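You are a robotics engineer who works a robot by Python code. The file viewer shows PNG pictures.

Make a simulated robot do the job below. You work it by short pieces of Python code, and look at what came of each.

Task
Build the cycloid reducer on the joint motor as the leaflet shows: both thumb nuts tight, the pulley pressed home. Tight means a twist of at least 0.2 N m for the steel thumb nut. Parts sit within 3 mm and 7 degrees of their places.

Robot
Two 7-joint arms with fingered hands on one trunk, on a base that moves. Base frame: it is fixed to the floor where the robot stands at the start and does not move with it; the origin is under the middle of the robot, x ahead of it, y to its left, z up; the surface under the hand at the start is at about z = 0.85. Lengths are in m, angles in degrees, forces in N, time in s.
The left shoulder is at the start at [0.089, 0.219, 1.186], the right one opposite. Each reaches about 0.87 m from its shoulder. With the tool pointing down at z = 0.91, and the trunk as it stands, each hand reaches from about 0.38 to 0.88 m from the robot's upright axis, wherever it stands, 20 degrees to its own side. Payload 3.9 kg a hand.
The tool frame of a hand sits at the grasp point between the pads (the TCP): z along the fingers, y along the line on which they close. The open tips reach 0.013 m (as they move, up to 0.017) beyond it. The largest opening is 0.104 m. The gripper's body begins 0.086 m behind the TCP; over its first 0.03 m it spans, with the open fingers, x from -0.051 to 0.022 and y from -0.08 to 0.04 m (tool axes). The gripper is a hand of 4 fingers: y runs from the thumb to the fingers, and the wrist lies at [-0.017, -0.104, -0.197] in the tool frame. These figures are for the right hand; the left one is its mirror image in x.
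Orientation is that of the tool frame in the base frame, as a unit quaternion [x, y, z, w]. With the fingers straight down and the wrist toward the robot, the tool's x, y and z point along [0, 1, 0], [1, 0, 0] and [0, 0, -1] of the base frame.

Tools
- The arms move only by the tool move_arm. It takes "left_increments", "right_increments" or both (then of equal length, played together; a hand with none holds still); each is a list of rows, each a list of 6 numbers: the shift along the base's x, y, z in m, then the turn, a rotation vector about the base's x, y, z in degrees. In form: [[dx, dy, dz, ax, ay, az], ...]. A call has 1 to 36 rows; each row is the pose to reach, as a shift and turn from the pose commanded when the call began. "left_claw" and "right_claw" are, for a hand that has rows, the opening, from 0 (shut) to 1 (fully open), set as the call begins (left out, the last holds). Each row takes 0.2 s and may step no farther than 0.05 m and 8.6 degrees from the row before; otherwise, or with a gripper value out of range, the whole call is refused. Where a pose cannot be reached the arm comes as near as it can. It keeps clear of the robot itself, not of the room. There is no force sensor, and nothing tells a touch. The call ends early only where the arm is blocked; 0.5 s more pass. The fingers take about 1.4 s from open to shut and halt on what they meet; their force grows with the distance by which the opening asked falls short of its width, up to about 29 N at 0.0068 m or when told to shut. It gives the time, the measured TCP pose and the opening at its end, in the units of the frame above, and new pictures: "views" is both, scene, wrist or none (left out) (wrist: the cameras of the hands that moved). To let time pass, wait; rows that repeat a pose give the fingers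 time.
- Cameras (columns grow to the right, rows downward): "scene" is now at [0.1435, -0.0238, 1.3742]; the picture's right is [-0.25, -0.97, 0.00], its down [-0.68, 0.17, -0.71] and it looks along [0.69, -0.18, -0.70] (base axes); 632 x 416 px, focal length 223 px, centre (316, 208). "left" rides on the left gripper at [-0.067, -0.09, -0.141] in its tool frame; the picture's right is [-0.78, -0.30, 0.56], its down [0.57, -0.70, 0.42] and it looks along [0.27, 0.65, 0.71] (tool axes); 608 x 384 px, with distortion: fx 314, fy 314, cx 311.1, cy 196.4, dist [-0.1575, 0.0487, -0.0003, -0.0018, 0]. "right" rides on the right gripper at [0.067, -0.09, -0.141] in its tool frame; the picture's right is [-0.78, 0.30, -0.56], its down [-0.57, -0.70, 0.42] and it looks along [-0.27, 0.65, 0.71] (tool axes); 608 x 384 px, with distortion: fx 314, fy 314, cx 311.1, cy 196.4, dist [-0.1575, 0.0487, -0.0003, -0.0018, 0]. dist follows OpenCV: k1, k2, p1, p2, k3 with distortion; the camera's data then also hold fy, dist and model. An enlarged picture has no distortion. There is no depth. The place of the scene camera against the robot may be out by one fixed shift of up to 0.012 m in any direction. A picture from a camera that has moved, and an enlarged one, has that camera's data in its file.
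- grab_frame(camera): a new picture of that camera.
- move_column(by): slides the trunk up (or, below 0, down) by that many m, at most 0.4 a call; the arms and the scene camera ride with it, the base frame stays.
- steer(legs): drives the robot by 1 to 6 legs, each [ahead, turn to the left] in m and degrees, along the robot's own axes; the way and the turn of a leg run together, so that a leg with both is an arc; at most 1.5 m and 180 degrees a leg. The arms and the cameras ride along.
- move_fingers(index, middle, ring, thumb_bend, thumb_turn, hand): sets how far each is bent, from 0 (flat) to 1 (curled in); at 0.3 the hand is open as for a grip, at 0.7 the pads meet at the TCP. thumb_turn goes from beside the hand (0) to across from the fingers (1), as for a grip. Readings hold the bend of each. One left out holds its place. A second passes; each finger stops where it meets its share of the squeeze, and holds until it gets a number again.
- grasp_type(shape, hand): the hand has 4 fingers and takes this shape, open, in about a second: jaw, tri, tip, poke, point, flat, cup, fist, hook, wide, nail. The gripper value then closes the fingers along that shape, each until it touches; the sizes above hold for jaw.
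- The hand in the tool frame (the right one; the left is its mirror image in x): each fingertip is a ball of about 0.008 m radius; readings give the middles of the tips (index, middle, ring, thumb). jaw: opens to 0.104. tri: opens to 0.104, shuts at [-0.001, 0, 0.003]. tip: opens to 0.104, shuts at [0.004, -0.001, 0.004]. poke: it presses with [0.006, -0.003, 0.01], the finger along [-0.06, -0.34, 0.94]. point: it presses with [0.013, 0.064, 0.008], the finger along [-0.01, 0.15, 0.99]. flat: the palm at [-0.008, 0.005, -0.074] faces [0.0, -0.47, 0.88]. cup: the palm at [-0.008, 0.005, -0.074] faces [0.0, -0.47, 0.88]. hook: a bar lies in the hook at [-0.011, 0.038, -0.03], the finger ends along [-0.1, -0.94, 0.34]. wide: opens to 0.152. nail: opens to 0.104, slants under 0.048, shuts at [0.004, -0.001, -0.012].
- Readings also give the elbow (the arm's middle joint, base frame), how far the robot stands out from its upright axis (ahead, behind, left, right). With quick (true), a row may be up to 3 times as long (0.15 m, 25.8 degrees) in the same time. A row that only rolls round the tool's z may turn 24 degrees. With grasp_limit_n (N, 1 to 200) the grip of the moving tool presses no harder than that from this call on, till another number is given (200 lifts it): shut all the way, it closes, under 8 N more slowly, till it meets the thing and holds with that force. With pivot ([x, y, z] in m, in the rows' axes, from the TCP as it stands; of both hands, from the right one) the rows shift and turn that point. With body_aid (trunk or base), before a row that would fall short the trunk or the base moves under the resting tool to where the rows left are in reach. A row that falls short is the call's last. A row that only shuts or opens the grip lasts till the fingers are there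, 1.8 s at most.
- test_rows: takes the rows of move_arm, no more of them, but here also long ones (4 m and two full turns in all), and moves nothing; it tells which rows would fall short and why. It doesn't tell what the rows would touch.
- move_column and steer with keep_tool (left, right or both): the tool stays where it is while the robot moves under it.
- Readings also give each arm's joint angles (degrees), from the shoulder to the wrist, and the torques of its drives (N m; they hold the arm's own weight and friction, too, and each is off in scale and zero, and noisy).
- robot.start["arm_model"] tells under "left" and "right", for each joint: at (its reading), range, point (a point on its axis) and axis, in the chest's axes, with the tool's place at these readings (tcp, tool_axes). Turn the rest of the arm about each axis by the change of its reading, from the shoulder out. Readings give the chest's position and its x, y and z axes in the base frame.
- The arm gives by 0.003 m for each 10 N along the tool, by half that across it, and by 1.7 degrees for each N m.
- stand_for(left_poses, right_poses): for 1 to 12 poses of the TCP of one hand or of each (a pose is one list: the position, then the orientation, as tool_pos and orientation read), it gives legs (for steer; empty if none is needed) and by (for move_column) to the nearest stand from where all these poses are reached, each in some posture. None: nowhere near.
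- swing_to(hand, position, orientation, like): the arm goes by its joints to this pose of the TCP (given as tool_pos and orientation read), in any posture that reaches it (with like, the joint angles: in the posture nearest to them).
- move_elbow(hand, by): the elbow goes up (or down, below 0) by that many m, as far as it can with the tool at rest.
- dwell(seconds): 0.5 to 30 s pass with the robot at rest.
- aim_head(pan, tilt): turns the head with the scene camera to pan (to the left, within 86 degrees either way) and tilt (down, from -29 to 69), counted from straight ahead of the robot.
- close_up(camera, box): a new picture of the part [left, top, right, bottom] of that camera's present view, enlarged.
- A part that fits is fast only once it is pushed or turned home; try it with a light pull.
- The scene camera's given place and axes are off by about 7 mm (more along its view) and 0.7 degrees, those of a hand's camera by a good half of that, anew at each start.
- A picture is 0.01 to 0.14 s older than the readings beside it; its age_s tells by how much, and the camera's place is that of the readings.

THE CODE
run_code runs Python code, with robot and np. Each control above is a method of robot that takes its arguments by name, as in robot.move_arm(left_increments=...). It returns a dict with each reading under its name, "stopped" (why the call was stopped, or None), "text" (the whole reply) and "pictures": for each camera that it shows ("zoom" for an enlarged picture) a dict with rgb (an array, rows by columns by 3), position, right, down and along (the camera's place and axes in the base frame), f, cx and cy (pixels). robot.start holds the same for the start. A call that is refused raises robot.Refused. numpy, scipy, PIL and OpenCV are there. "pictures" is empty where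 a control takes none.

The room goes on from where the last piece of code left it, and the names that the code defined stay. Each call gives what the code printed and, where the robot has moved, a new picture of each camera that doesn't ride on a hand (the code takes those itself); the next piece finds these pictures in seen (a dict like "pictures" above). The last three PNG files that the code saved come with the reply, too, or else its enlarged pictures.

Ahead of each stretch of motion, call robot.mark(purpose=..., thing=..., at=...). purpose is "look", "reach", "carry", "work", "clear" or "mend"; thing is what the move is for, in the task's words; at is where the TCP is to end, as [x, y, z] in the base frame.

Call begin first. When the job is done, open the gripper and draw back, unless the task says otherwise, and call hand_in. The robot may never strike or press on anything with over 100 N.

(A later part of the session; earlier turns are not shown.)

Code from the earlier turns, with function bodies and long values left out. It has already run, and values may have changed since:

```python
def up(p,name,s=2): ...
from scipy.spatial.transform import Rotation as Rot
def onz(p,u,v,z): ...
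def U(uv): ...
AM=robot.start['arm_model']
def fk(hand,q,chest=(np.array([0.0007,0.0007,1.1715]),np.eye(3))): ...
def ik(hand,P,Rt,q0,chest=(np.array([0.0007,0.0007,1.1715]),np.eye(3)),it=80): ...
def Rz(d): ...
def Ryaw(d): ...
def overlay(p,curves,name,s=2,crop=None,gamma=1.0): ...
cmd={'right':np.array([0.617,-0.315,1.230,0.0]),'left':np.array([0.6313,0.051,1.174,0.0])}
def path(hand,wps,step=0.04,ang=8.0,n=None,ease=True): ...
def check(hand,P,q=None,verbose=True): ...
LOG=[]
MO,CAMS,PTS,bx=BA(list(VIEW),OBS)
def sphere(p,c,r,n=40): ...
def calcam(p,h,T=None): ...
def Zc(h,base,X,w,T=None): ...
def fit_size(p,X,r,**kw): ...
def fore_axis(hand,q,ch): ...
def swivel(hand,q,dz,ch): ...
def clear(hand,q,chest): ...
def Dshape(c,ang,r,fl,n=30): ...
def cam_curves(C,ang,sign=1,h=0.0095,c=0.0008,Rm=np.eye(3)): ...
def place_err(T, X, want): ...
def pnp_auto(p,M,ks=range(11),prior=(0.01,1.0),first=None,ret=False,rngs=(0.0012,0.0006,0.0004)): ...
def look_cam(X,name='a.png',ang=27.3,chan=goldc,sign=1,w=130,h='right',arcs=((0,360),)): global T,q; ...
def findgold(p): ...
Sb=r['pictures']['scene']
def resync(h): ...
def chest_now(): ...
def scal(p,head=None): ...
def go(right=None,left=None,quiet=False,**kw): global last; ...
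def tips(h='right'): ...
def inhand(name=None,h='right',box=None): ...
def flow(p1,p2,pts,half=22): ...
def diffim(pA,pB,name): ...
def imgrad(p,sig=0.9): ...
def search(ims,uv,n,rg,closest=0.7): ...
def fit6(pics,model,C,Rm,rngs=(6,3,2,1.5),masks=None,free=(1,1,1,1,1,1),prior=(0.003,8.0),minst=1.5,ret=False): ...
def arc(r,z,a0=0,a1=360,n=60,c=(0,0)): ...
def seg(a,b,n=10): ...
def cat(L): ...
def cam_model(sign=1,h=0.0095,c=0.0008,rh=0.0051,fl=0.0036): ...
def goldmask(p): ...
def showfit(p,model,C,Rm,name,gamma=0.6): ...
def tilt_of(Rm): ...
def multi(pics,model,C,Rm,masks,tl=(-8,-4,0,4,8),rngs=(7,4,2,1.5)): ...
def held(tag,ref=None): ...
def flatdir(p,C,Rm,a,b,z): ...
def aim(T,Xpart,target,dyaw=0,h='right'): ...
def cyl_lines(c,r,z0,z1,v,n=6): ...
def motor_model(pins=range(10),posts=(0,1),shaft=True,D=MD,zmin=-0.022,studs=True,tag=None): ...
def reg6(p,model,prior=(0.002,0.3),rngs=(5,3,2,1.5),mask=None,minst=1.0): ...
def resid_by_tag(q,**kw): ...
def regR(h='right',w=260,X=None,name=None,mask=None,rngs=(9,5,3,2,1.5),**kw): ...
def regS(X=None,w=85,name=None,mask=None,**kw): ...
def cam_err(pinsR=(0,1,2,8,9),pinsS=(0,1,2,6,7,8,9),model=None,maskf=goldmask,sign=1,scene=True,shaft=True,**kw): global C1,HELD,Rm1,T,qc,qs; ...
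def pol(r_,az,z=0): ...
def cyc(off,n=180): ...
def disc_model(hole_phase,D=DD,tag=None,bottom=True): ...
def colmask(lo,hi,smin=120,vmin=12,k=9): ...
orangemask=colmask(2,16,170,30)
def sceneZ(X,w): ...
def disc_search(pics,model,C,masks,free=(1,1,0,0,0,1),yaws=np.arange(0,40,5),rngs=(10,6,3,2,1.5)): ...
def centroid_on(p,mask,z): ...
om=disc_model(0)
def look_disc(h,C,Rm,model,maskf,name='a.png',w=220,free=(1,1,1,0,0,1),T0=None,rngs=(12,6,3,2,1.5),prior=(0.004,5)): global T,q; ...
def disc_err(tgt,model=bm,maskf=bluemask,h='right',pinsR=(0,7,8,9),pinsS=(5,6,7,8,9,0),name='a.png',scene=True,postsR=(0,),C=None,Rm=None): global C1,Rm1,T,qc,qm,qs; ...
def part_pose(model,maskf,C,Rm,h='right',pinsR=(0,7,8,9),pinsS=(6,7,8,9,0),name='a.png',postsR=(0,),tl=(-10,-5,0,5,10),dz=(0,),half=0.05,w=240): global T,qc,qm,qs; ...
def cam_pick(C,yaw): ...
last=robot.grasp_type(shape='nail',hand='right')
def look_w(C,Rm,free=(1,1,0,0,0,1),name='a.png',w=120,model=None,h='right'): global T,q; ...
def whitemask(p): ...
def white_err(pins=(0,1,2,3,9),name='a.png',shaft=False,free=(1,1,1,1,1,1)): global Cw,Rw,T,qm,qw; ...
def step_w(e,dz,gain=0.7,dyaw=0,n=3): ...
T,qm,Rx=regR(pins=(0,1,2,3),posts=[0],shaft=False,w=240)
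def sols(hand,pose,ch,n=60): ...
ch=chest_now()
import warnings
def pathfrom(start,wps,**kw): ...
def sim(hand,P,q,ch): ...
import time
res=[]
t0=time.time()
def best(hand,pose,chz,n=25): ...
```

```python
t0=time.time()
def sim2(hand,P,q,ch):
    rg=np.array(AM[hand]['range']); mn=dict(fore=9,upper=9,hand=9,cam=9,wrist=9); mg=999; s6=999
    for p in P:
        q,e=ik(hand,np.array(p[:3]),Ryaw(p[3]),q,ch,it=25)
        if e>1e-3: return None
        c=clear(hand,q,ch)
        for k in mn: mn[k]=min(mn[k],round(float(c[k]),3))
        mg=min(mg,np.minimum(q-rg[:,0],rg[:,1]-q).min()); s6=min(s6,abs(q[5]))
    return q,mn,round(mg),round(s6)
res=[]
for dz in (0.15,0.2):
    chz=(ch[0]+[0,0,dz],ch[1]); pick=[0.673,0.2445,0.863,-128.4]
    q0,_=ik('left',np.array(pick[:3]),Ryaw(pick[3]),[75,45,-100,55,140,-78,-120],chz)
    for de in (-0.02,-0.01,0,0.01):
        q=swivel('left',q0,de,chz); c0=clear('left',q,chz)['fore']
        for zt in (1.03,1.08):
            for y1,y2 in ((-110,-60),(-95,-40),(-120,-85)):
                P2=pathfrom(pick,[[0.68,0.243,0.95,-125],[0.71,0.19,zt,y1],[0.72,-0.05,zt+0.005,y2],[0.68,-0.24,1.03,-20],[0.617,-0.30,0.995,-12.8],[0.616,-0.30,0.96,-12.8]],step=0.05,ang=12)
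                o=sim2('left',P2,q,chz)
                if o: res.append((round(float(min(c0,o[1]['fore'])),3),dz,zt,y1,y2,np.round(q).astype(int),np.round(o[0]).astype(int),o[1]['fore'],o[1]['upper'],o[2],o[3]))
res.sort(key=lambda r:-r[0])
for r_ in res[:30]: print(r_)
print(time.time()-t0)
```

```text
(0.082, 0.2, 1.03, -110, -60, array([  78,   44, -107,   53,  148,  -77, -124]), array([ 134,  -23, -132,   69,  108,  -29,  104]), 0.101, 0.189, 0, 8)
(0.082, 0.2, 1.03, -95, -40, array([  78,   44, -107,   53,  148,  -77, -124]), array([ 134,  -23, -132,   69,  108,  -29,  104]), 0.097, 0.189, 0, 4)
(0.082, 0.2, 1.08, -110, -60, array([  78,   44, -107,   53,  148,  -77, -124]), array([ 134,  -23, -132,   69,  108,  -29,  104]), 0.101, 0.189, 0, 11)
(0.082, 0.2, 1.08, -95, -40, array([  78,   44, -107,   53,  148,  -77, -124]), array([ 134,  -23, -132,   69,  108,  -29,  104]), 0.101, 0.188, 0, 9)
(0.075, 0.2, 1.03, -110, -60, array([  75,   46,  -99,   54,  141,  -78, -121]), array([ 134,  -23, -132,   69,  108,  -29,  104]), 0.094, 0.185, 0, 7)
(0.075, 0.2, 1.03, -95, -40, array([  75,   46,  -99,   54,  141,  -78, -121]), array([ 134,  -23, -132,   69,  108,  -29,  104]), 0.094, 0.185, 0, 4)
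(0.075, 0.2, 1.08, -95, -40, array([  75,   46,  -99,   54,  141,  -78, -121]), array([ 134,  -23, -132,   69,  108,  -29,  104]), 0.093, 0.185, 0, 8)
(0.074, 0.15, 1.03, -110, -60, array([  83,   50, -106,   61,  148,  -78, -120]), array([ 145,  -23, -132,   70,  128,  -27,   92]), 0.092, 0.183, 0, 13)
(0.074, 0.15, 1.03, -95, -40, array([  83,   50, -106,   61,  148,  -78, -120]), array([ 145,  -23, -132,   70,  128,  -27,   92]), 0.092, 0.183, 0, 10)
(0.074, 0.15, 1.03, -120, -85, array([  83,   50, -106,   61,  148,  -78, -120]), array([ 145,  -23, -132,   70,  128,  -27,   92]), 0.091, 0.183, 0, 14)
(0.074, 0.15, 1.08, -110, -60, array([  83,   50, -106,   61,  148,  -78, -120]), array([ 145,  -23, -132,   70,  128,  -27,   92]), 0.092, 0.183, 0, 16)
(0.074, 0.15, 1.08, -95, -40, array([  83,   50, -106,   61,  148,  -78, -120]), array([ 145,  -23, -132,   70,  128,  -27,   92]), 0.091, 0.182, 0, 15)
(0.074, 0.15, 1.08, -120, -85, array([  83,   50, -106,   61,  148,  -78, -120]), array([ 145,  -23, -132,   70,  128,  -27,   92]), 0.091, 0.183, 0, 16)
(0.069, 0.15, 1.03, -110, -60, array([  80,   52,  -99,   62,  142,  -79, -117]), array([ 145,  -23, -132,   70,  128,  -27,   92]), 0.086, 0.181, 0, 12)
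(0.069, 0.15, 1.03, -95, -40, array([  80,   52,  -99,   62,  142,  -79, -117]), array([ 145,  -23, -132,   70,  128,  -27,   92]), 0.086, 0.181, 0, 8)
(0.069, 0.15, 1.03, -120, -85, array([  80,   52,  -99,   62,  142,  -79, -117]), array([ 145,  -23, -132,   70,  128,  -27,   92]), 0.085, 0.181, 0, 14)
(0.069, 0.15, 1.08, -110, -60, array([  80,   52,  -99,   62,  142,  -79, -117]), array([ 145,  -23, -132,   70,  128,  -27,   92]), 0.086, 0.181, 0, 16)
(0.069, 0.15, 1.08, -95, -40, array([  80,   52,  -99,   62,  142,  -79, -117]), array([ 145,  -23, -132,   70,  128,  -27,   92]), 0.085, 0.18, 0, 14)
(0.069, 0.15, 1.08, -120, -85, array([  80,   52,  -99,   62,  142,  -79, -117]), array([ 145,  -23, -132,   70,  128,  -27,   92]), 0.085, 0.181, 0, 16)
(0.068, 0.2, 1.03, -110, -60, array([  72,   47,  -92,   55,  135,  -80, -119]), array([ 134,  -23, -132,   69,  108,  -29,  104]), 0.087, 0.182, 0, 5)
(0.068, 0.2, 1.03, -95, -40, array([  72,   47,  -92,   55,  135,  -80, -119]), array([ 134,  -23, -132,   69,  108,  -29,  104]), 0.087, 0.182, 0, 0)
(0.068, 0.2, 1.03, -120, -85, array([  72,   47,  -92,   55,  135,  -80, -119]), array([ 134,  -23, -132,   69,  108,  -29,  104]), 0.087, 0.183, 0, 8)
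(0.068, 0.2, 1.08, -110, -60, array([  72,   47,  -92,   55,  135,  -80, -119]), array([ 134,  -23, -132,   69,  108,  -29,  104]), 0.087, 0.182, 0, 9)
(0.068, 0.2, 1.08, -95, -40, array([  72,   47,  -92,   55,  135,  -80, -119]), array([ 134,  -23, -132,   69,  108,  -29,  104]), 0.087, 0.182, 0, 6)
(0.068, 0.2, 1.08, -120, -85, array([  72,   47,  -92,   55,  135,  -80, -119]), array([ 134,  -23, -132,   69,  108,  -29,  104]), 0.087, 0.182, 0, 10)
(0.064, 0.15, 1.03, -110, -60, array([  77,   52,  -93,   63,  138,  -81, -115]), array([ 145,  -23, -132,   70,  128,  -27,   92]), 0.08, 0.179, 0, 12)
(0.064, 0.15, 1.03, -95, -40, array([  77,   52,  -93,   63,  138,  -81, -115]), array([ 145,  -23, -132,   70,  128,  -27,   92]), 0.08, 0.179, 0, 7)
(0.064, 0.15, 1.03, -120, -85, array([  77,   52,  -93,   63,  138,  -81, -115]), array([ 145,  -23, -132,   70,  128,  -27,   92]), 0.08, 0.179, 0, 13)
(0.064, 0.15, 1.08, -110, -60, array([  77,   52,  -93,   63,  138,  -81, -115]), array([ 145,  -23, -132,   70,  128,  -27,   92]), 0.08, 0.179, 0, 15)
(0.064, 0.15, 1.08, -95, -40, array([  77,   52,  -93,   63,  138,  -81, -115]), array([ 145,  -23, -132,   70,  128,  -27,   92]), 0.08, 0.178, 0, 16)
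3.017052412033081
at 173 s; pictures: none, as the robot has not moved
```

```python
chz=(ch[0]+[0,0,0.2],ch[1]); pick=[0.673,0.2445,0.863,-128.4]
q0,_=ik('left',np.array(pick[:3]),Ryaw(pick[3]),[75,46,-99,54,141,-78,-121],chz); print(np.round(q0),clear('left',q0,chz),fk('left',q0,chz)[2][3])
for mid in ([0.70,0.20,1.08,-105],[0.71,0.05,1.08,-70]):
    P1=pathfrom(pick,[[0.68,0.243,0.95,-125],mid] if mid[1]>0.1 else [[0.68,0.243,0.95,-125],[0.70,0.20,1.06,-105],mid],step=0.05,ang=12)
    o=sim2('left',P1,q0,chz); print('lift',np.round(o[0]),o[1:],fk('left',o[0],chz)[2][3])
    for de in (-0.03,-0.06,-0.09,-0.12):
        q=swivel('left',o[0],de,chz); c0=clear('left',q,chz)['fore']
        for yw in (-12.8,-52.8):
            P2=pathfrom(mid,[[0.71,-0.08,1.07,0.5*(mid[3]+yw)],[0.68,-0.24,1.03,yw-7],[0.617,-0.30,0.995,yw],[0.616,-0.30,0.96,yw]],step=0.05,ang=12)
            o2=sim2('left',P2,q,chz)
            print('  ',de,yw,round(c0,3),None if o2 is None else (np.round(o2[0]).astype(int),o2[1]['fore'],o2[1]['upper'],o2[2:],np.round(fk('left',o2[0],chz)[2][3],3)))
# the swing from the present posture
hov=[0.675,0.25,0.93,-128.4]
qh,_=ik('left',np.array(hov[:3]),Ryaw(hov[3]),q0,chz); qa=np.array(last['left_joint angles'])
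for f in np.linspace(0,1,11):
    q=qa+(qh-qa)*f; p_,R_,pts,_=fk('left',q,chz); c=clear('left',q,chz); print(round(f,1),np.round(p_,3),'tilt',round(np.degrees(np.arccos(-R_[2,2]))),{k:round(float(v),3) for k,v in c.items()},np.round(pts[3],2))
```

```text
[  75.   46.  -99.   54.  141.  -78. -121.] {'fore': np.float64(0.07475138522465286), 'wrist': np.float64(0.196221353409904), 'upper': np.float64(0.16653209765861465), 'hand': np.float64(0.18374375735715492), 'cam': np.float64(0.1681060438421579), 'low': np.float64(1.2425493878169631), 'motor': np.float64(0.5409386379986887)} [0.4526 0.34   1.2425]
lift [ 98.  63. -99.  76. 149. -74. -87.] ({'fore': 0.091, 'upper': 0.181, 'hand': 0.129, 'cam': 0.128, 'wrist': 0.194}, 15, 74) [0.4156 0.3813 1.3671]
   -0.03 -12.8 0.215 (array([ 134,  -23, -132,   69,  108,  -29,  104]), 0.096, 0.274, (0, 8), array([ 0.353, -0.027,  1.363]))
   -0.03 -52.8 0.215 (array([ 131,  -17, -135,   72,  124,   -3,   50]), 0.092, 0.258, (6, 3), array([ 0.377, -0.004,  1.374]))
   -0.06 -12.8 0.199 (array([ 102,   -7, -105,   69,   64,  -58,  101]), 0.091, 0.205, (16, 35), array([0.444, 0.058, 1.289]))
   -0.06 -52.8 0.199 (array([ 104,    2, -109,   75,   70,  -28,   64]), 0.062, 0.216, (25, 28), array([0.461, 0.092, 1.311]))
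   -0.09 -12.8 0.182 (array([ 88,  -7, -93,  67,  49, -68,  93]), 0.09, 0.159, (16, 48), array([0.448, 0.075, 1.234]))
   -0.09 -52.8 0.182 (array([ 88,   3, -93,  74,  59, -42,  53]), 0.059, 0.155, (26, 42), array([0.469, 0.12 , 1.245]))
   -0.12 -12.8 0.164 (array([ 79,  -8, -84,  66,  39, -73,  87]), 0.086, 0.137, (15, 57), array([0.44 , 0.079, 1.196]))
   -0.12 -52.8 0.164 (array([ 78,   2, -83,  73,  51, -50,  45]), 0.058, 0.126, (25, 50), array([0.461, 0.126, 1.2  ]))
lift [ 113.   55. -114.   95.  143.  -34.  -37.] ({'fore': 0.094, 'upper': 0.185, 'hand': 0.13, 'cam': 0.122, 'wrist': 0.194}, 15, 34) [0.4239 0.3298 1.4223]
   -0.03 -12.8 0.201 (array([ 134,  -23, -132,   69,  108,  -29,  104]), 0.096, 0.319, (0, 4), array([ 0.353, -0.027,  1.363]))
   -0.03 -52.8 0.201 (array([ 131,  -17, -135,   72,  124,   -3,   50]), 0.092, 0.292, (6, 3), array([ 0.377, -0.004,  1.374]))
   -0.06 -12.8 0.196 (array([ 110,   -9, -112,   70,   72,  -52,  104]), 0.09, 0.236, (14, 26), array([0.432, 0.041, 1.317]))
   -0.06 -52.8 0.196 (array([ 111,   -1, -118,   75,   76,  -20,   69]), 0.063, 0.248, (22, 20), array([0.447, 0.071, 1.339]))
   -0.09 -12.8 0.189 (array([  98,   -6, -101,   69,   59,  -61,   99]), 0.091, 0.191, (17, 38), array([0.447, 0.064, 1.273]))
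   -0.09 -52.8 0.189 (array([  97,    3, -103,   75,   65,  -34,   59]), 0.061, 0.19, (26, 34), array([0.468, 0.106, 1.285]))
   -0.12 -12.8 0.178 (array([ 90,  -6, -94,  68,  51, -67,  94]), 0.091, 0.164, (17, 45), array([0.449, 0.074, 1.241]))
   -0.12 -52.8 0.178 (array([ 88,   3, -93,  74,  59, -42,  53]), 0.059, 0.156, (26, 42), array([0.469, 0.12 , 1.247]))
0.0 [0.654 0.378 1.401] tilt 0 {'fore': 0.455, 'wrist': 0.482, 'upper': 0.416, 'hand': 0.374, 'cam': 0.428, 'low': 1.443, 'motor': 0.873} [0.24 0.43 1.44]
0.1 [0.63  0.466 1.37 ] tilt 1 {'fore': 0.457, 'wrist': 0.479, 'upper': 0.412, 'hand': 0.365, 'cam': 0.414, 'low': 1.42, 'motor': 0.92} [0.22 0.46 1.42]
0.2 [0.609 0.527 1.314] tilt 3 {'fore': 0.448, 'wrist': 0.466, 'upper': 0.408, 'hand': 0.348, 'cam': 0.396, 'low': 1.388, 'motor': 0.943} [0.2  0.48 1.39]
0.3 [0.6   0.554 1.242] tilt 6 {'fore': 0.424, 'wrist': 0.439, 'upper': 0.405, 'hand': 0.319, 'cam': 0.368, 'low': 1.351, 'motor': 0.944} [0.21 0.49 1.35]
0.4 [0.605 0.547 1.163] tilt 9 {'fore': 0.384, 'wrist': 0.397, 'upper': 0.397, 'hand': 0.276, 'cam': 0.328, 'low': 1.313, 'motor': 0.927} [0.22 0.5  1.31]
0.5 [0.62  0.509 1.089] tilt 12 {'fore': 0.331, 'wrist': 0.343, 'upper': 0.376, 'hand': 0.225, 'cam': 0.279, 'low': 1.281, 'motor': 0.892} [0.25 0.5  1.28]
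0.6 [0.638 0.45  1.027] tilt 13 {'fore': 0.269, 'wrist': 0.283, 'upper': 0.345, 'hand': 0.176, 'cam': 0.227, 'low': 1.256, 'motor': 0.838} [0.29 0.49 1.26]
0.7 [0.653 0.382 0.981] tilt 13 {'fore': 0.207, 'wrist': 0.227, 'upper': 0.305, 'hand': 0.145, 'cam': 0.18, 'low': 1.244, 'motor': 0.768} [0.33 0.47 1.25]
0.8 [0.661 0.319 0.95 ] tilt 11 {'fore': 0.153, 'wrist': 0.191, 'upper': 0.26, 'hand': 0.139, 'cam': 0.147, 'low': 1.247, 'motor': 0.692} [0.37 0.44 1.25]
0.9 [0.666 0.273 0.933] tilt 6 {'fore': 0.12, 'wrist': 0.183, 'upper': 0.225, 'hand': 0.148, 'cam': 0.136, 'low': 1.261, 'motor': 0.621} [0.41 0.4  1.26]
Traceback (most recent call last):
  File "code123", line 16, in <module>
    q=qa+(qh-qa)*f; p_,R_,pts,_=fk('left',q,chz); c=clear('left',q,chz); print(round(f,1),np.round(p_,3),'tilt',round(np.degrees(np.arccos(-R_[2,2]))),{k:round(float(v),3) for k,v in c.items()},np.round(pts[3],2))
                                                                                                                ~~~~~^^^^^^^^^^^^^^^^^^^^^^^^^^^^^^^^^
ValueError: cannot convert float NaN to integer
at 173 s; pictures: none, as the robot has not moved
```

```python
cands=[]
for k,v in list(globals().items()):
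    if isinstance(v,dict) and 'rgb' in v and 'along' in v and v.get('f',999)<330:
        cands.append((k,np.round(v['along'],2),np.round(v['position'],2),v['rgb'].shape))
for c_ in cands: print(c_)
bestp=max(cands,key=lambda c:c[1][1]); up(globals()[bestp[0]],'a.png')
up(robot.start['pictures']['left'],'b.png',1) if 'left' in robot.start['pictures'] else None
```

```text
('L0', array([ 0.65,  0.26, -0.71]), array([ 0.44, -0.02,  1.31]), (384, 608, 3))
('R0', array([ 0.65, -0.26, -0.71]), array([ 0.43, -0.25,  1.37]), (384, 608, 3))
('p', array([ 0.19, -0.67, -0.72]), array([ 0.61, -0.19,  1.08]), (384, 608, 3))
('S0', array([ 0.69, -0.18, -0.7 ]), array([ 0.14, -0.02,  1.37]), (416, 632, 3))
('base', array([ 0.65,  0.27, -0.71]), array([ 0.54, -0.01,  1.32]), (384, 608, 3))
('cs', array([ 0.69, -0.18, -0.71]), array([ 0.24, -0.02,  1.26]), (416, 632, 3))
('L1', array([ 0.65,  0.27, -0.71]), array([ 0.54, -0.01,  1.32]), (384, 608, 3))
('R1', array([ 0.65, -0.26, -0.71]), array([ 0.53, -0.25,  1.37]), (384, 608, 3))
('S1', array([ 0.69, -0.17, -0.7 ]), array([ 0.24, -0.02,  1.37]), (416, 632, 3))
('R2', array([ 0.54,  0.45, -0.71]), array([ 0.55, -0.3 ,  1.24]), (384, 608, 3))
('L2', array([ 0.69,  0.09, -0.71]), array([0.55, 0.33, 1.35]), (384, 608, 3))
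('S2', array([ 0.69, -0.17, -0.7 ]), array([ 0.24, -0.02,  1.37]), (416, 632, 3))
('R3', array([-0.1 ,  0.69, -0.71]), array([ 0.63, -0.12,  1.06]), (384, 608, 3))
('S3', array([ 0.69, -0.17, -0.7 ]), array([ 0.24, -0.02,  1.37]), (416, 632, 3))
('R4', array([-0.1 ,  0.7 , -0.71]), array([ 0.63, -0.11,  1.01]), (384, 608, 3))
('c3', array([-0.09,  0.69, -0.71]), array([ 0.63, -0.12,  1.06]), (384, 608, 3))
('c4', array([-0.09,  0.7 , -0.71]), array([ 0.63, -0.11,  1.01]), (384, 608, 3))
('Lx', array([ 0.69,  0.09, -0.71]), array([0.55, 0.33, 1.35]), (384, 608, 3))
('R5', array([-0.04,  0.7 , -0.72]), array([ 0.64, -0.07,  1.03]), (384, 608, 3))
('R6', array([-0.04,  0.7 , -0.71]), array([ 0.63, -0.06,  1.01]), (384, 608, 3))
('R7', array([-0.04,  0.7 , -0.72]), array([ 0.63, -0.06,  1.01]), (384, 608, 3))
('R8', array([-0.04,  0.7 , -0.72]), array([ 0.63, -0.06,  1.02]), (384, 608, 3))
('R9', array([-0.04,  0.7 , -0.72]), array([ 0.63, -0.07,  1.  ]), (384, 608, 3))
('R10', array([ 0.65,  0.27, -0.71]), array([ 0.51, -0.32,  1.14]), (384, 608, 3))
('Sx', array([ 0.7 , -0.17, -0.7 ]), array([ 0.25, -0.03,  1.27]), (416, 632, 3))
('Rx', array([ 0.19, -0.67, -0.72]), array([ 0.61, -0.19,  1.08]), (384, 608, 3))
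('c10', array([ 0.65,  0.27, -0.71]), array([ 0.51, -0.31,  1.14]), (384, 608, 3))
('cl', array([ 0.7 ,  0.09, -0.71]), array([0.55, 0.33, 1.35]), (384, 608, 3))
('R11', array([ 0.62,  0.33, -0.71]), array([ 0.63, -0.37,  1.15]), (384, 608, 3))
('Sh', array([ 0.36,  0.  , -0.93]), array([0.21, 0.  , 1.23]), (416, 632, 3))
('R12', array([-0.14,  0.69, -0.71]), array([ 0.67, -0.07,  1.04]), (384, 608, 3))
('c12', array([-0.14,  0.69, -0.71]), array([ 0.66, -0.06,  1.04]), (384, 608, 3))
('R13', array([ 0.32,  0.62, -0.71]), array([ 0.54, -0.32,  1.17]), (384, 608, 3))
('Sa', array([ 0.06, -0.82, -0.57]), array([ 0.16, -0.1 ,  1.28]), (416, 632, 3))
('Sb', array([ 0.7 , -0.18, -0.7 ]), array([-0.35, -0.02,  1.27]), (416, 632, 3))
('Sbc', array([ 0.69, -0.18, -0.7 ]), array([-0.35, -0.02,  1.26]), (416, 632, 3))
('Sc', array([ 0.48, -0.54, -0.7 ]), array([-0.18, -0.46,  1.26]), (416, 632, 3))
('Sd', array([ 0.48, -0.54, -0.7 ]), array([-0.18, -0.46,  0.77]), (416, 632, 3))
at 173 s; pictures: a.png, b.png
```

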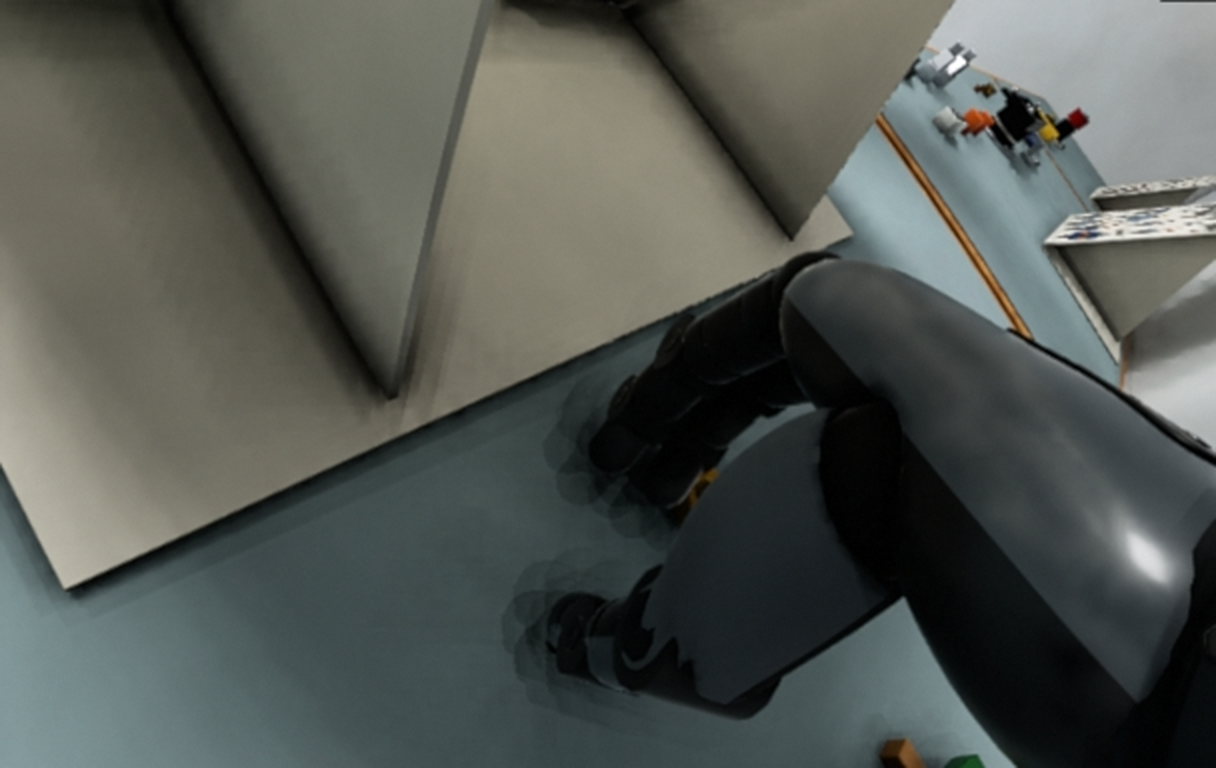

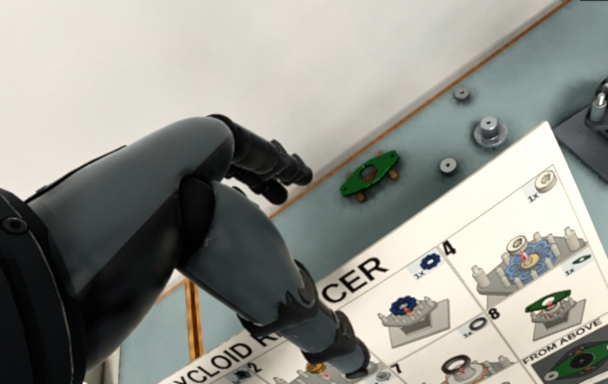

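```python
pp=globals()[bestp[0]]
for uv in ((1048,243),(1122,360),(880,115),(1028,335),(945,120),(1090,200)): print(uv,onz(pp,*U(uv),0.85))
up(Sb,'a.png')
```

```text
(1048, 243) [0.691  0.9404 0.85  ]
(1122, 360) [0.8889 0.9284 0.85  ]
(880, 115) [0.4731 0.5584 0.85  ]
(1028, 335) [0.7345 0.5488 0.85  ]
(945, 120) [0.473  0.8303 0.85  ]
(1090, 200) [0.7058 1.8868 0.85  ]
at 173 s; pictures: a.png
```

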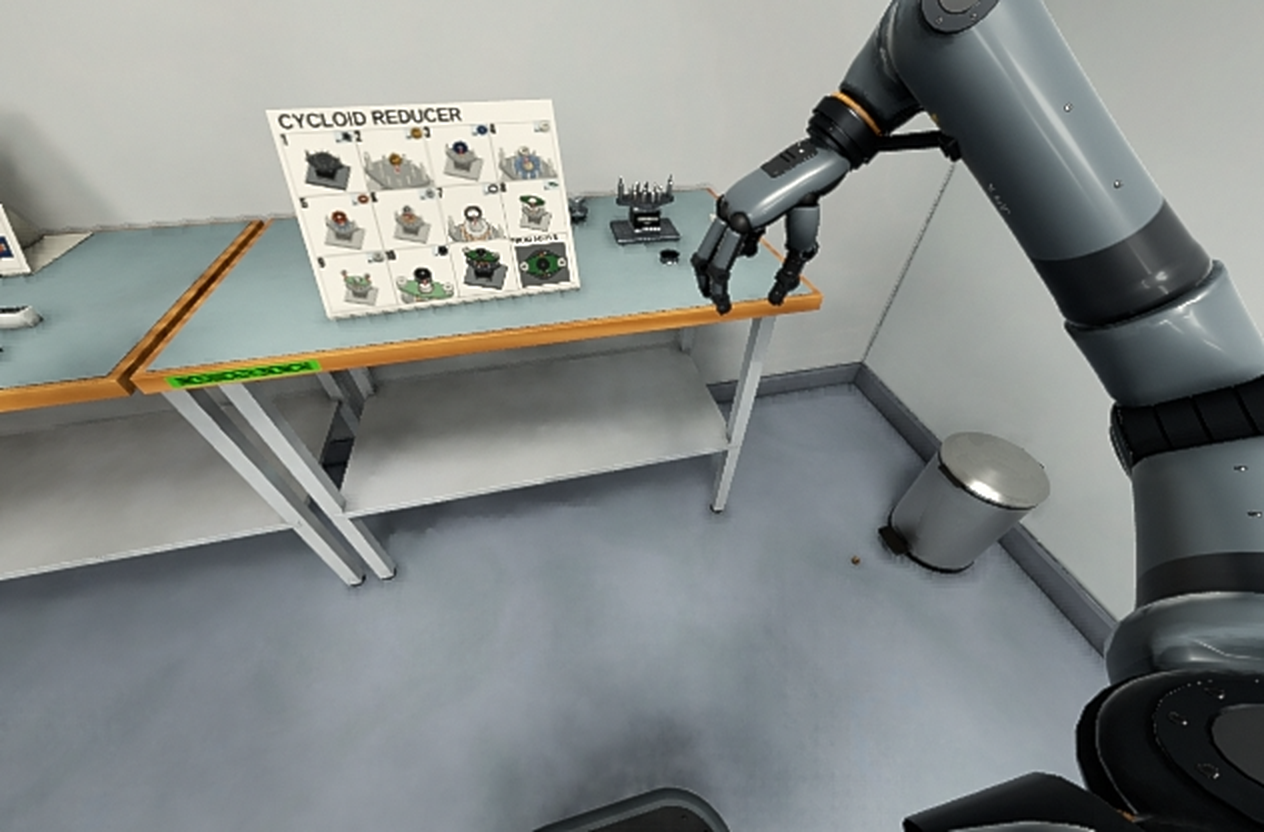

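```python
def swing_sim(hand,qa,qh,chz,n=11):
    for f in np.linspace(0,1,n):
        q=qa+(qh-qa)*f; p_,R_,pts,_=fk(hand,q,chz); c=clear(hand,q,chz); print(round(f,1),np.round(p_,3),'tilt',round(float(np.degrees(np.arccos(np.clip(-R_[2,2],-1,1))))),{k:round(float(v),3) for k,v in c.items()},np.round(pts[3],2))
wait=[0.66,-0.47,0.98,60]
qr,e_=ik('right',np.array(wait[:3]),Ryaw(wait[3]),[40,55,-40,75,90,-65,-30],chz); print(np.round(qr),e_)
swing_sim('right',np.array(last['right_joint angles']),qr,chz)
print(np.round(qh))
```

```text
[ 25.  76. -22.  79. 111. -72. -63.] 6.327291149854973e-07
0.0 [ 0.615 -0.303  1.142] tilt 0 {'fore': 0.222, 'wrist': 0.222, 'upper': 0.431, 'hand': 0.217, 'cam': 0.191, 'low': 1.452, 'motor': 0.356} [ 0.27 -0.43  1.45]
0.1 [ 0.618 -0.356  1.161] tilt 5 {'fore': 0.262, 'wrist': 0.262, 'upper': 0.43, 'hand': 0.274, 'cam': 0.234, 'low': 1.44, 'motor': 0.367} [ 0.25 -0.45  1.44]
0.2 [ 0.615 -0.404  1.172] tilt 9 {'fore': 0.305, 'wrist': 0.305, 'upper': 0.428, 'hand': 0.325, 'cam': 0.274, 'low': 1.423, 'motor': 0.381} [ 0.23 -0.47  1.42]
0.3 [ 0.608 -0.445  1.172] tilt 13 {'fore': 0.345, 'wrist': 0.345, 'upper': 0.426, 'hand': 0.365, 'cam': 0.309, 'low': 1.401, 'motor': 0.394} [ 0.21 -0.48  1.4 ]
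0.4 [ 0.6   -0.479  1.162] tilt 17 {'fore': 0.38, 'wrist': 0.38, 'upper': 0.424, 'hand': 0.395, 'cam': 0.338, 'low': 1.375, 'motor': 0.398} [ 0.21 -0.5   1.38]
0.5 [ 0.596 -0.505  1.142] tilt 18 {'fore': 0.408, 'wrist': 0.408, 'upper': 0.422, 'hand': 0.414, 'cam': 0.362, 'low': 1.347, 'motor': 0.396} [ 0.2  -0.51  1.35]
0.6 [ 0.596 -0.52   1.115] tilt 18 {'fore': 0.427, 'wrist': 0.427, 'upper': 0.42, 'hand': 0.424, 'cam': 0.38, 'low': 1.317, 'motor': 0.387} [ 0.21 -0.52  1.32]
0.7 [ 0.602 -0.525  1.083] tilt 16 {'fore': 0.437, 'wrist': 0.437, 'upper': 0.418, 'hand': 0.424, 'cam': 0.391, 'low': 1.288, 'motor': 0.371} [ 0.22 -0.52  1.29]
0.8 [ 0.616 -0.518  1.048] tilt 13 {'fore': 0.437, 'wrist': 0.438, 'upper': 0.417, 'hand': 0.416, 'cam': 0.398, 'low': 1.259, 'motor': 0.348} [ 0.23 -0.52  1.26]
0.9 [ 0.635 -0.499  1.012] tilt 7 {'fore': 0.429, 'wrist': 0.43, 'upper': 0.415, 'hand': 0.401, 'cam': 0.4, 'low': 1.231, 'motor': 0.319} [ 0.25 -0.51  1.23]
1.0 [ 0.66 -0.47  0.98] tilt 0 {'fore': 0.412, 'wrist': 0.415, 'upper': 0.411, 'hand': 0.38, 'cam': 0.396, 'low': 1.207, 'motor': 0.285} [ 0.28 -0.5   1.21]
[  82.   53. -100.   63.  143.  -81. -117.]
at 173 s; pictures: none, as the robot has not moved
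```

```python
def quat(yaw): return [float(x) for x in Rot.from_matrix(Ryaw(yaw)).as_quat()]
def swing(hand,pose,like):
    global last
    r=robot.swing_to(hand=hand,position=[float(x) for x in pose[:3]],orientation=quat(pose[3]),like=[float(x) for x in like]); last=r; cmd[hand]=np.array(pose,float)
    LOG.append(dict(r={k:v for k,v in r.items() if k!='pictures'},cmd={k:v.copy() for k,v in cmd.items()}))
    print(hand,'t',r['time'],r['stopped'],'err',np.round((np.array(r[hand+'_tool_pos'])-pose[:3])*1e3,1),'q',r[hand+'_joint angles'],'chest',r['chest position']); return r
def column(by):
    global last
    last=robot.move_column(by=by)
    for h in cmd: cmd[h]=cmd[h]+[0,0,by,0]
    print('column',last['time'],last['stopped'],last['chest position'],[np.round((np.array(last[h+'_tool_pos'])-cmd[h][:3])*1e3,1) for h in cmd])
robot.mark(purpose='clear',thing='white cam',at=wait[:3])
column(0.2)
swing('right',np.array(wait),qr)
robot.mark(purpose='reach',thing='orange disc',at=[0.673,0.2445,0.863])
last=robot.grasp_type(shape='tri',hand='left')
swing('left',np.array(hov),qh)
print(clear('left',np.array(last['left_joint angles']),chest_now()))
p=robot.grab_frame(camera='left')['pictures']['left']; up(p,'b.png')
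Co,Ro=look_disc('left',np.array([0.673,0.2445,0.8592]),Rz(11.6),om,orangemask,w=200,free=(1,1,0,0,0,1))
```

```text
column 176.3 None [0.1068, -0.0075, 1.2629] [array([ 2.5,  0.6, -1.3]), array([ 0.6,  1.5, -0.8])]
right t 180.0 None err [ 0.5 -1.1 -0.9] q [24.5, 74.7, -19.8, 79.1, 109.3, -73.1, -62.8] chest [0.1061, -0.0086, 1.2654]
left t 185.5 None err [-1.2 -0.8  0.3] q [78.3, 54.3, -93.2, 64.5, 137.9, -82.2, -114.2] chest [0.1061, -0.0089, 1.2649]
{'fore': np.float64(0.11629687274433663), 'wrist': np.float64(0.19494368958429636), 'upper': np.float64(0.20771320864686907), 'hand': np.float64(0.15340270045843996), 'cam': np.float64(0.142389323520199), 'low': np.float64(1.2754584956921269), 'motor': np.float64(0.5644887144643858)}
tool [0.6746 0.2491 0.9297] part [0.6704 0.2446 0.8592] (array([0., 0.]), 11.6) (323, 410) in tool [-0.0004  0.0062  0.0705] rel yaw 139.9
at 185 s; pictures: scene, b.png, a.png
```

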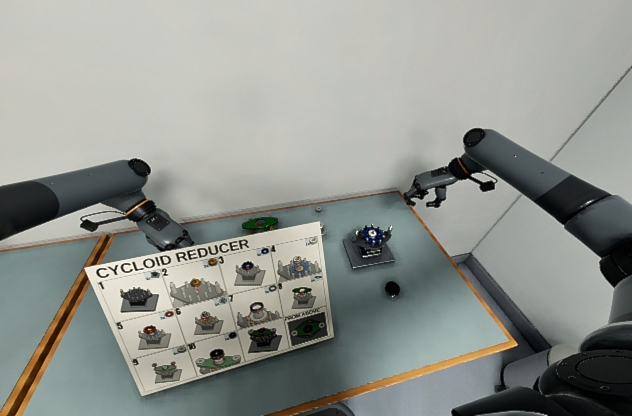

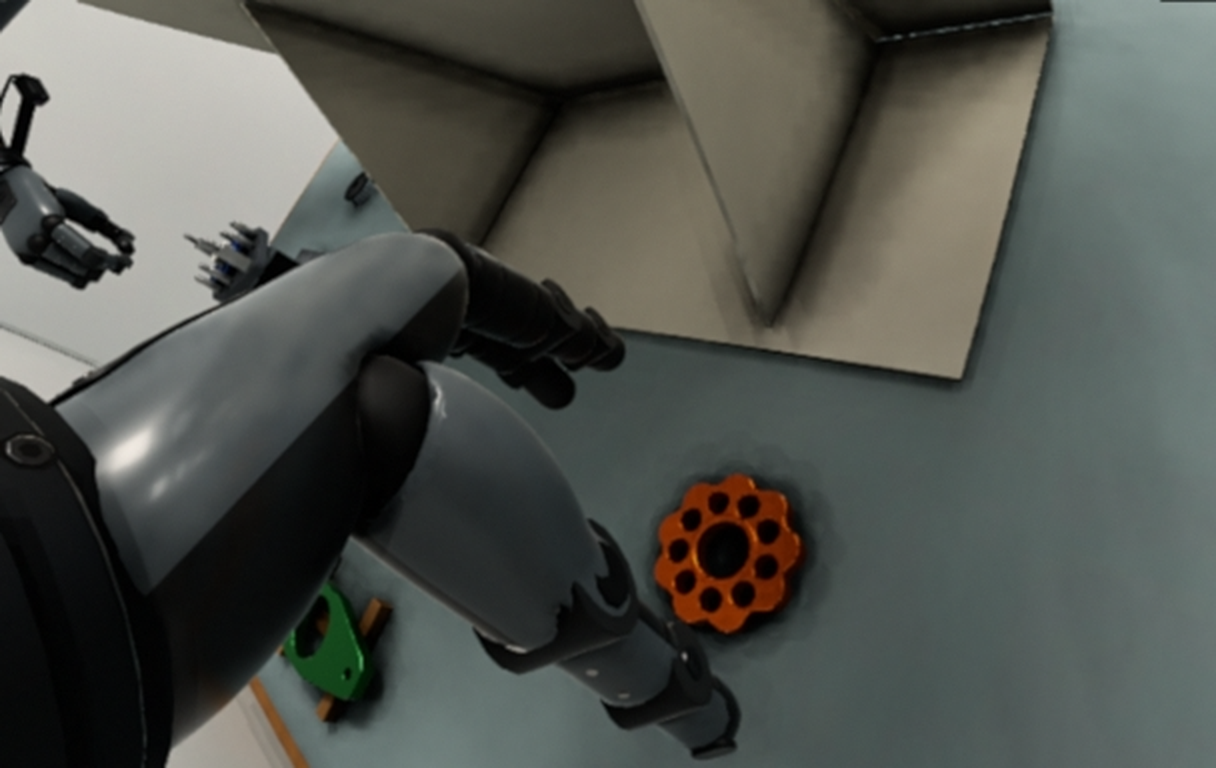

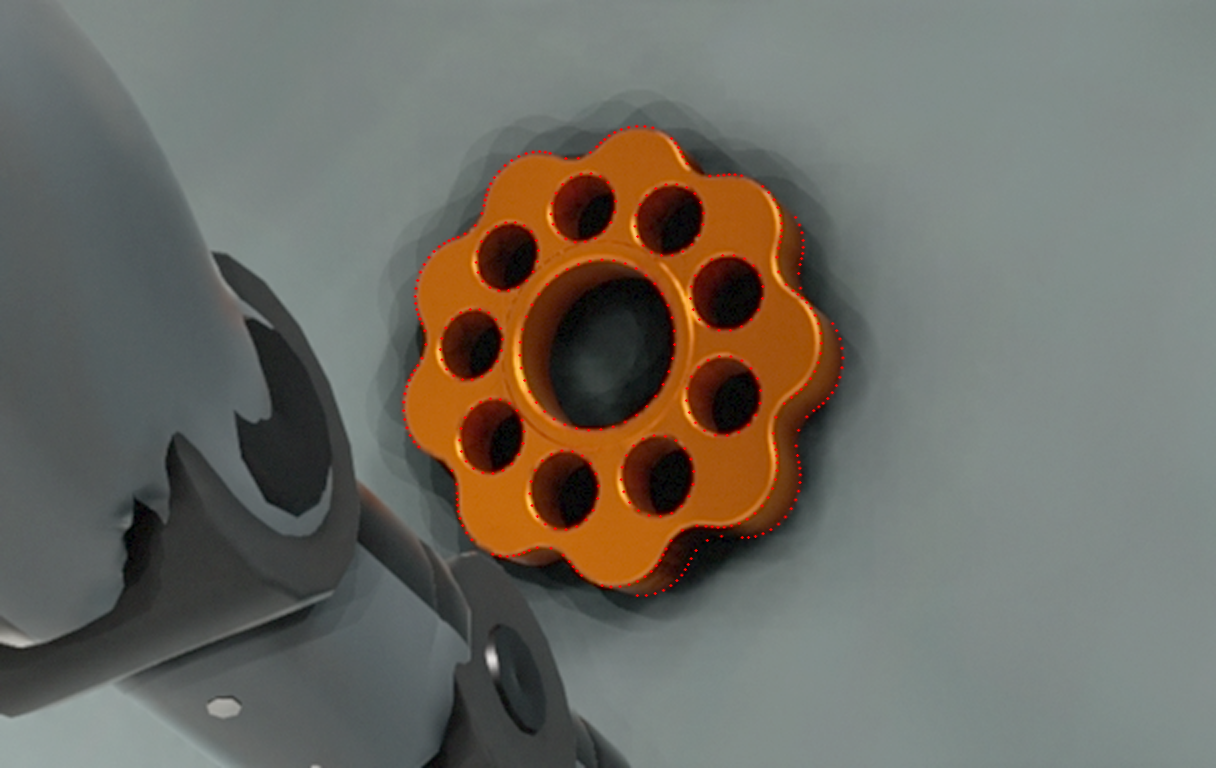

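```python
C_,R_,info=fit6([q],om,Co,Ro,rngs=(4,3,2,1.5),masks=[orangemask(q)],free=(1,1,1,1,1,1),prior=(0.004,5)); print(C_,tilt_of(R_),info)
g=aim(T,T[0]+T[1]@np.array([-0.0003,-0.0013,0.0033]),Co,h='left'); print(g)
c=cmd['left'].copy()
P=[c+(g-c)*[f,f,0,0]+[0,0,dz,0] for f,dz in ((0.3,-0.008),(0.7,-0.022),(0.95,-0.036),(1,-0.046),(1,-0.051))]
check('left',P+[g])
r=go(left=P,left_claw=0.58); tips('left')
Co,Ro=look_disc('left',Co,Ro,om,orangemask,w=280,free=(1,1,1,0,0,1),name=None)
tp=np.array(last['left_fingertips'])
overlay(q,[Co+om(Ro.T@(q['position']-Co))[0]@Ro.T]+[(sphere(q,T[0]+T[1]@tp[i],r_),1) for i,r_ in ((0,0.0075),(1,0.0075),(3,0.0085))],'a.png',gamma=0.6)
print(clear('left',np.array(last['left_joint angles']),chest_now()))
```

```text
[0.6704 0.2442 0.8584] (array([-0.2, -0. ]), 11.6) (357, 406)
[   0.6702    0.2444    0.8628 -128.4   ]
left 6 rows; min clearance {'fore': 0.069, 'wrist': 0.187, 'upper': 0.168, 'hand': 0.156, 'cam': 0.144, 'low': 1.236, 'motor': 0.54} end q [  72.   48.  -93.   57.  136.  -79. -119.] elbow [0.4464 0.3499 1.2357]
left t 187.0 cmd [   0.6702    0.2444    0.879  -128.4   ] err mm [-1.1  1.2 -0.3] rot [0.08 0.22 0.12] grip 0.061 tau [19.25, 9.2, 6.3, -0.05, -0.02, -0.42, -0.21]
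  tips [[-0.0097, 0.0372, 0.0045], [0.0112, 0.0372, 0.0036], [0.0297, -0.0077, -0.0541], [0.0003, -0.0394, 0.0027]] [0.47, 0.47, 0.95, 0.46, 0.99]
tool [0.6699 0.2451 0.8789] part [0.6708 0.2456 0.8587] (array([0., 0.]), 11.5) (241, 312) in tool [ 0.0004 -0.001   0.0202] rel yaw 139.8
{'fore': np.float64(0.07939883910639645), 'wrist': np.float64(0.1870908301400456), 'upper': np.float64(0.17923975036141324), 'hand': np.float64(0.1728750322613742), 'cam': np.float64(0.15743140730263763), 'low': np.float64(1.244879618853895), 'motor': np.float64(0.5435636439911673)}
at 187 s; pictures: scene, a.png
```

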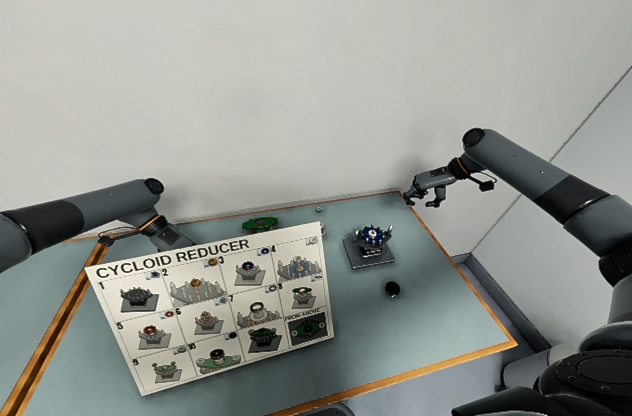

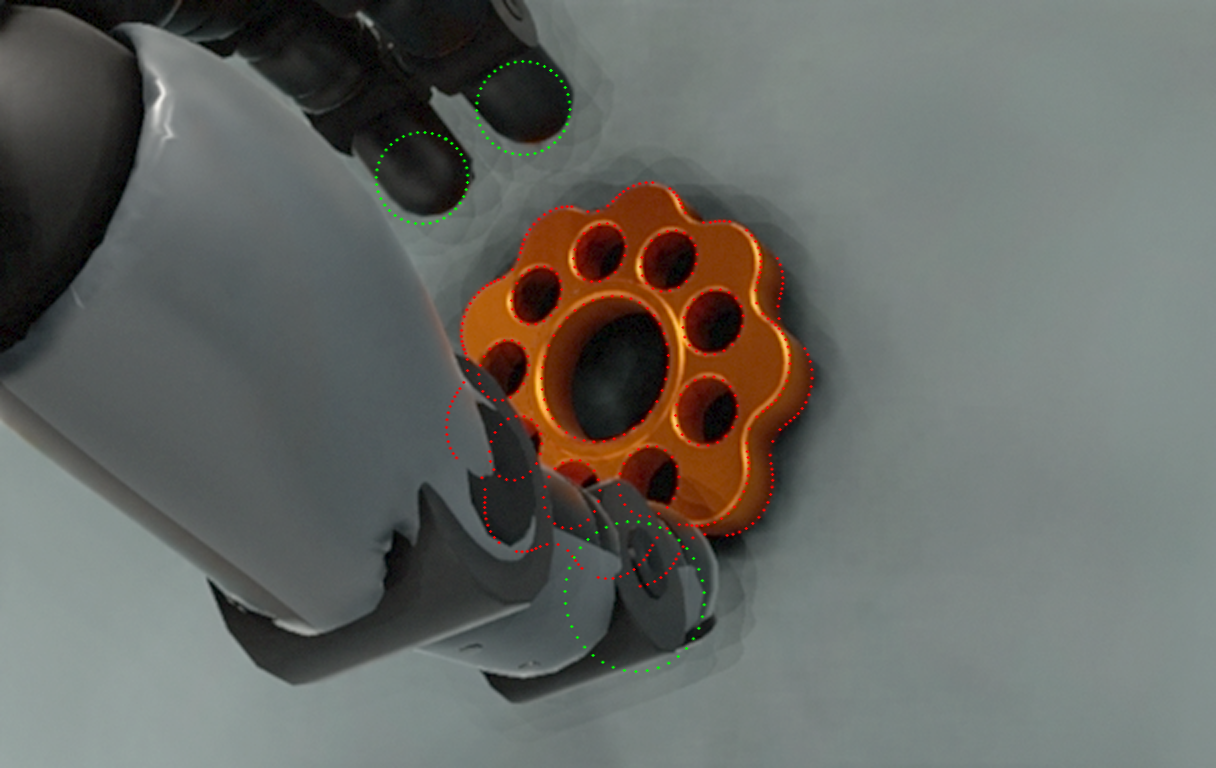

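```python
MO_left_old=(MO['left'][0].copy(),MO['left'][1].copy())
# true picture point = predicted + (6,-8)/1364 rad  -> turn the camera model
dR=Rot.from_rotvec([-8/1364,-6/1364,0]).as_matrix()
MO['left']=(MO['left'][0],MO['left'][1]@dR)
Co,Ro=look_disc('left',Co,Ro,om,orangemask,w=280,free=(1,1,1,0,0,1),name=None)
overlay(q,[(sphere(q,T[0]+T[1]@tp[i],r_),1) for i,r_ in ((0,0.0075),(1,0.0075),(3,0.0085))],'b.png',gamma=0.6)
g=aim(T,T[0]+T[1]@np.array([-0.0003,-0.0012,0.0033]),Co,h='left'); print(g, g-cmd['left'])
```

```text
tool [0.6699 0.2451 0.8789] part [0.6722 0.2455 0.8591] (array([0., 0.]), 11.9) (239, 310) in tool [ 0.0016 -0.0018  0.0198] rel yaw 140.2
[   0.672     0.2437    0.8625 -128.4   ] [ 0.0018 -0.0007 -0.0165  0.    ]
at 187 s; pictures: b.png
```

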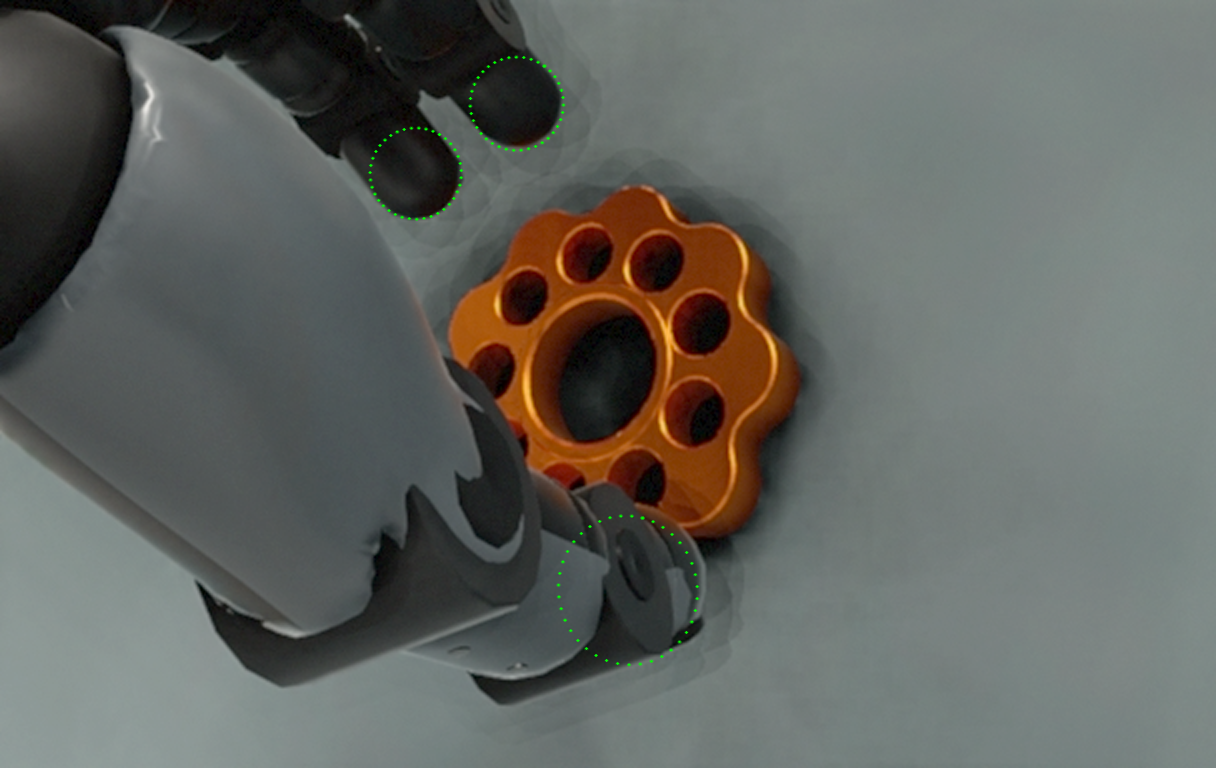

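```python
c=cmd['left'].copy(); d=np.array([0.0013,-0.0002,0,0])
r=go(left=[c+d*0.7+[0,0,-0.006,0],c+d+[0,0,-0.012,0],c+d+[0,0,-0.0163,0]]); tips('left')
Co,Ro=look_disc('left',Co,Ro,om,orangemask,w=260,free=(1,1,1,0,0,1))
print(clear('left',np.array(last['left_joint angles']),chest_now()))
```

```text
left t 188.7 cmd [   0.6715    0.2442    0.8627 -128.4   ] err mm [-0.5 -0.3  1. ] rot [0.04 0.11 0.12] grip 0.0618 tau [19.26, 8.28, 6.46, -0.07, -0.04, -0.64, -0.15]
  tips [[-0.0101, 0.0382, 0.0045], [0.0112, 0.0381, 0.0037], [0.0297, -0.0077, -0.0541], [0.0003, -0.0394, 0.0027]] [0.47, 0.47, 0.95, 0.46, 0.99]
tool [0.6715 0.2439 0.8637] part [0.6715 0.2452 0.8596] (array([0., 0.]), 11.9) (224, 298) in tool [-0.0009 -0.001   0.0041] rel yaw 140.2
{'fore': np.float64(0.06795632858405501), 'wrist': np.float64(0.1918438506922603), 'upper': np.float64(0.16612743317048553), 'hand': np.float64(0.18242444265224647), 'cam': np.float64(0.1661115988156082), 'low': np.float64(1.2324582992168358), 'motor': np.float64(0.5396562483636033)}
at 189 s; pictures: scene, a.png
```

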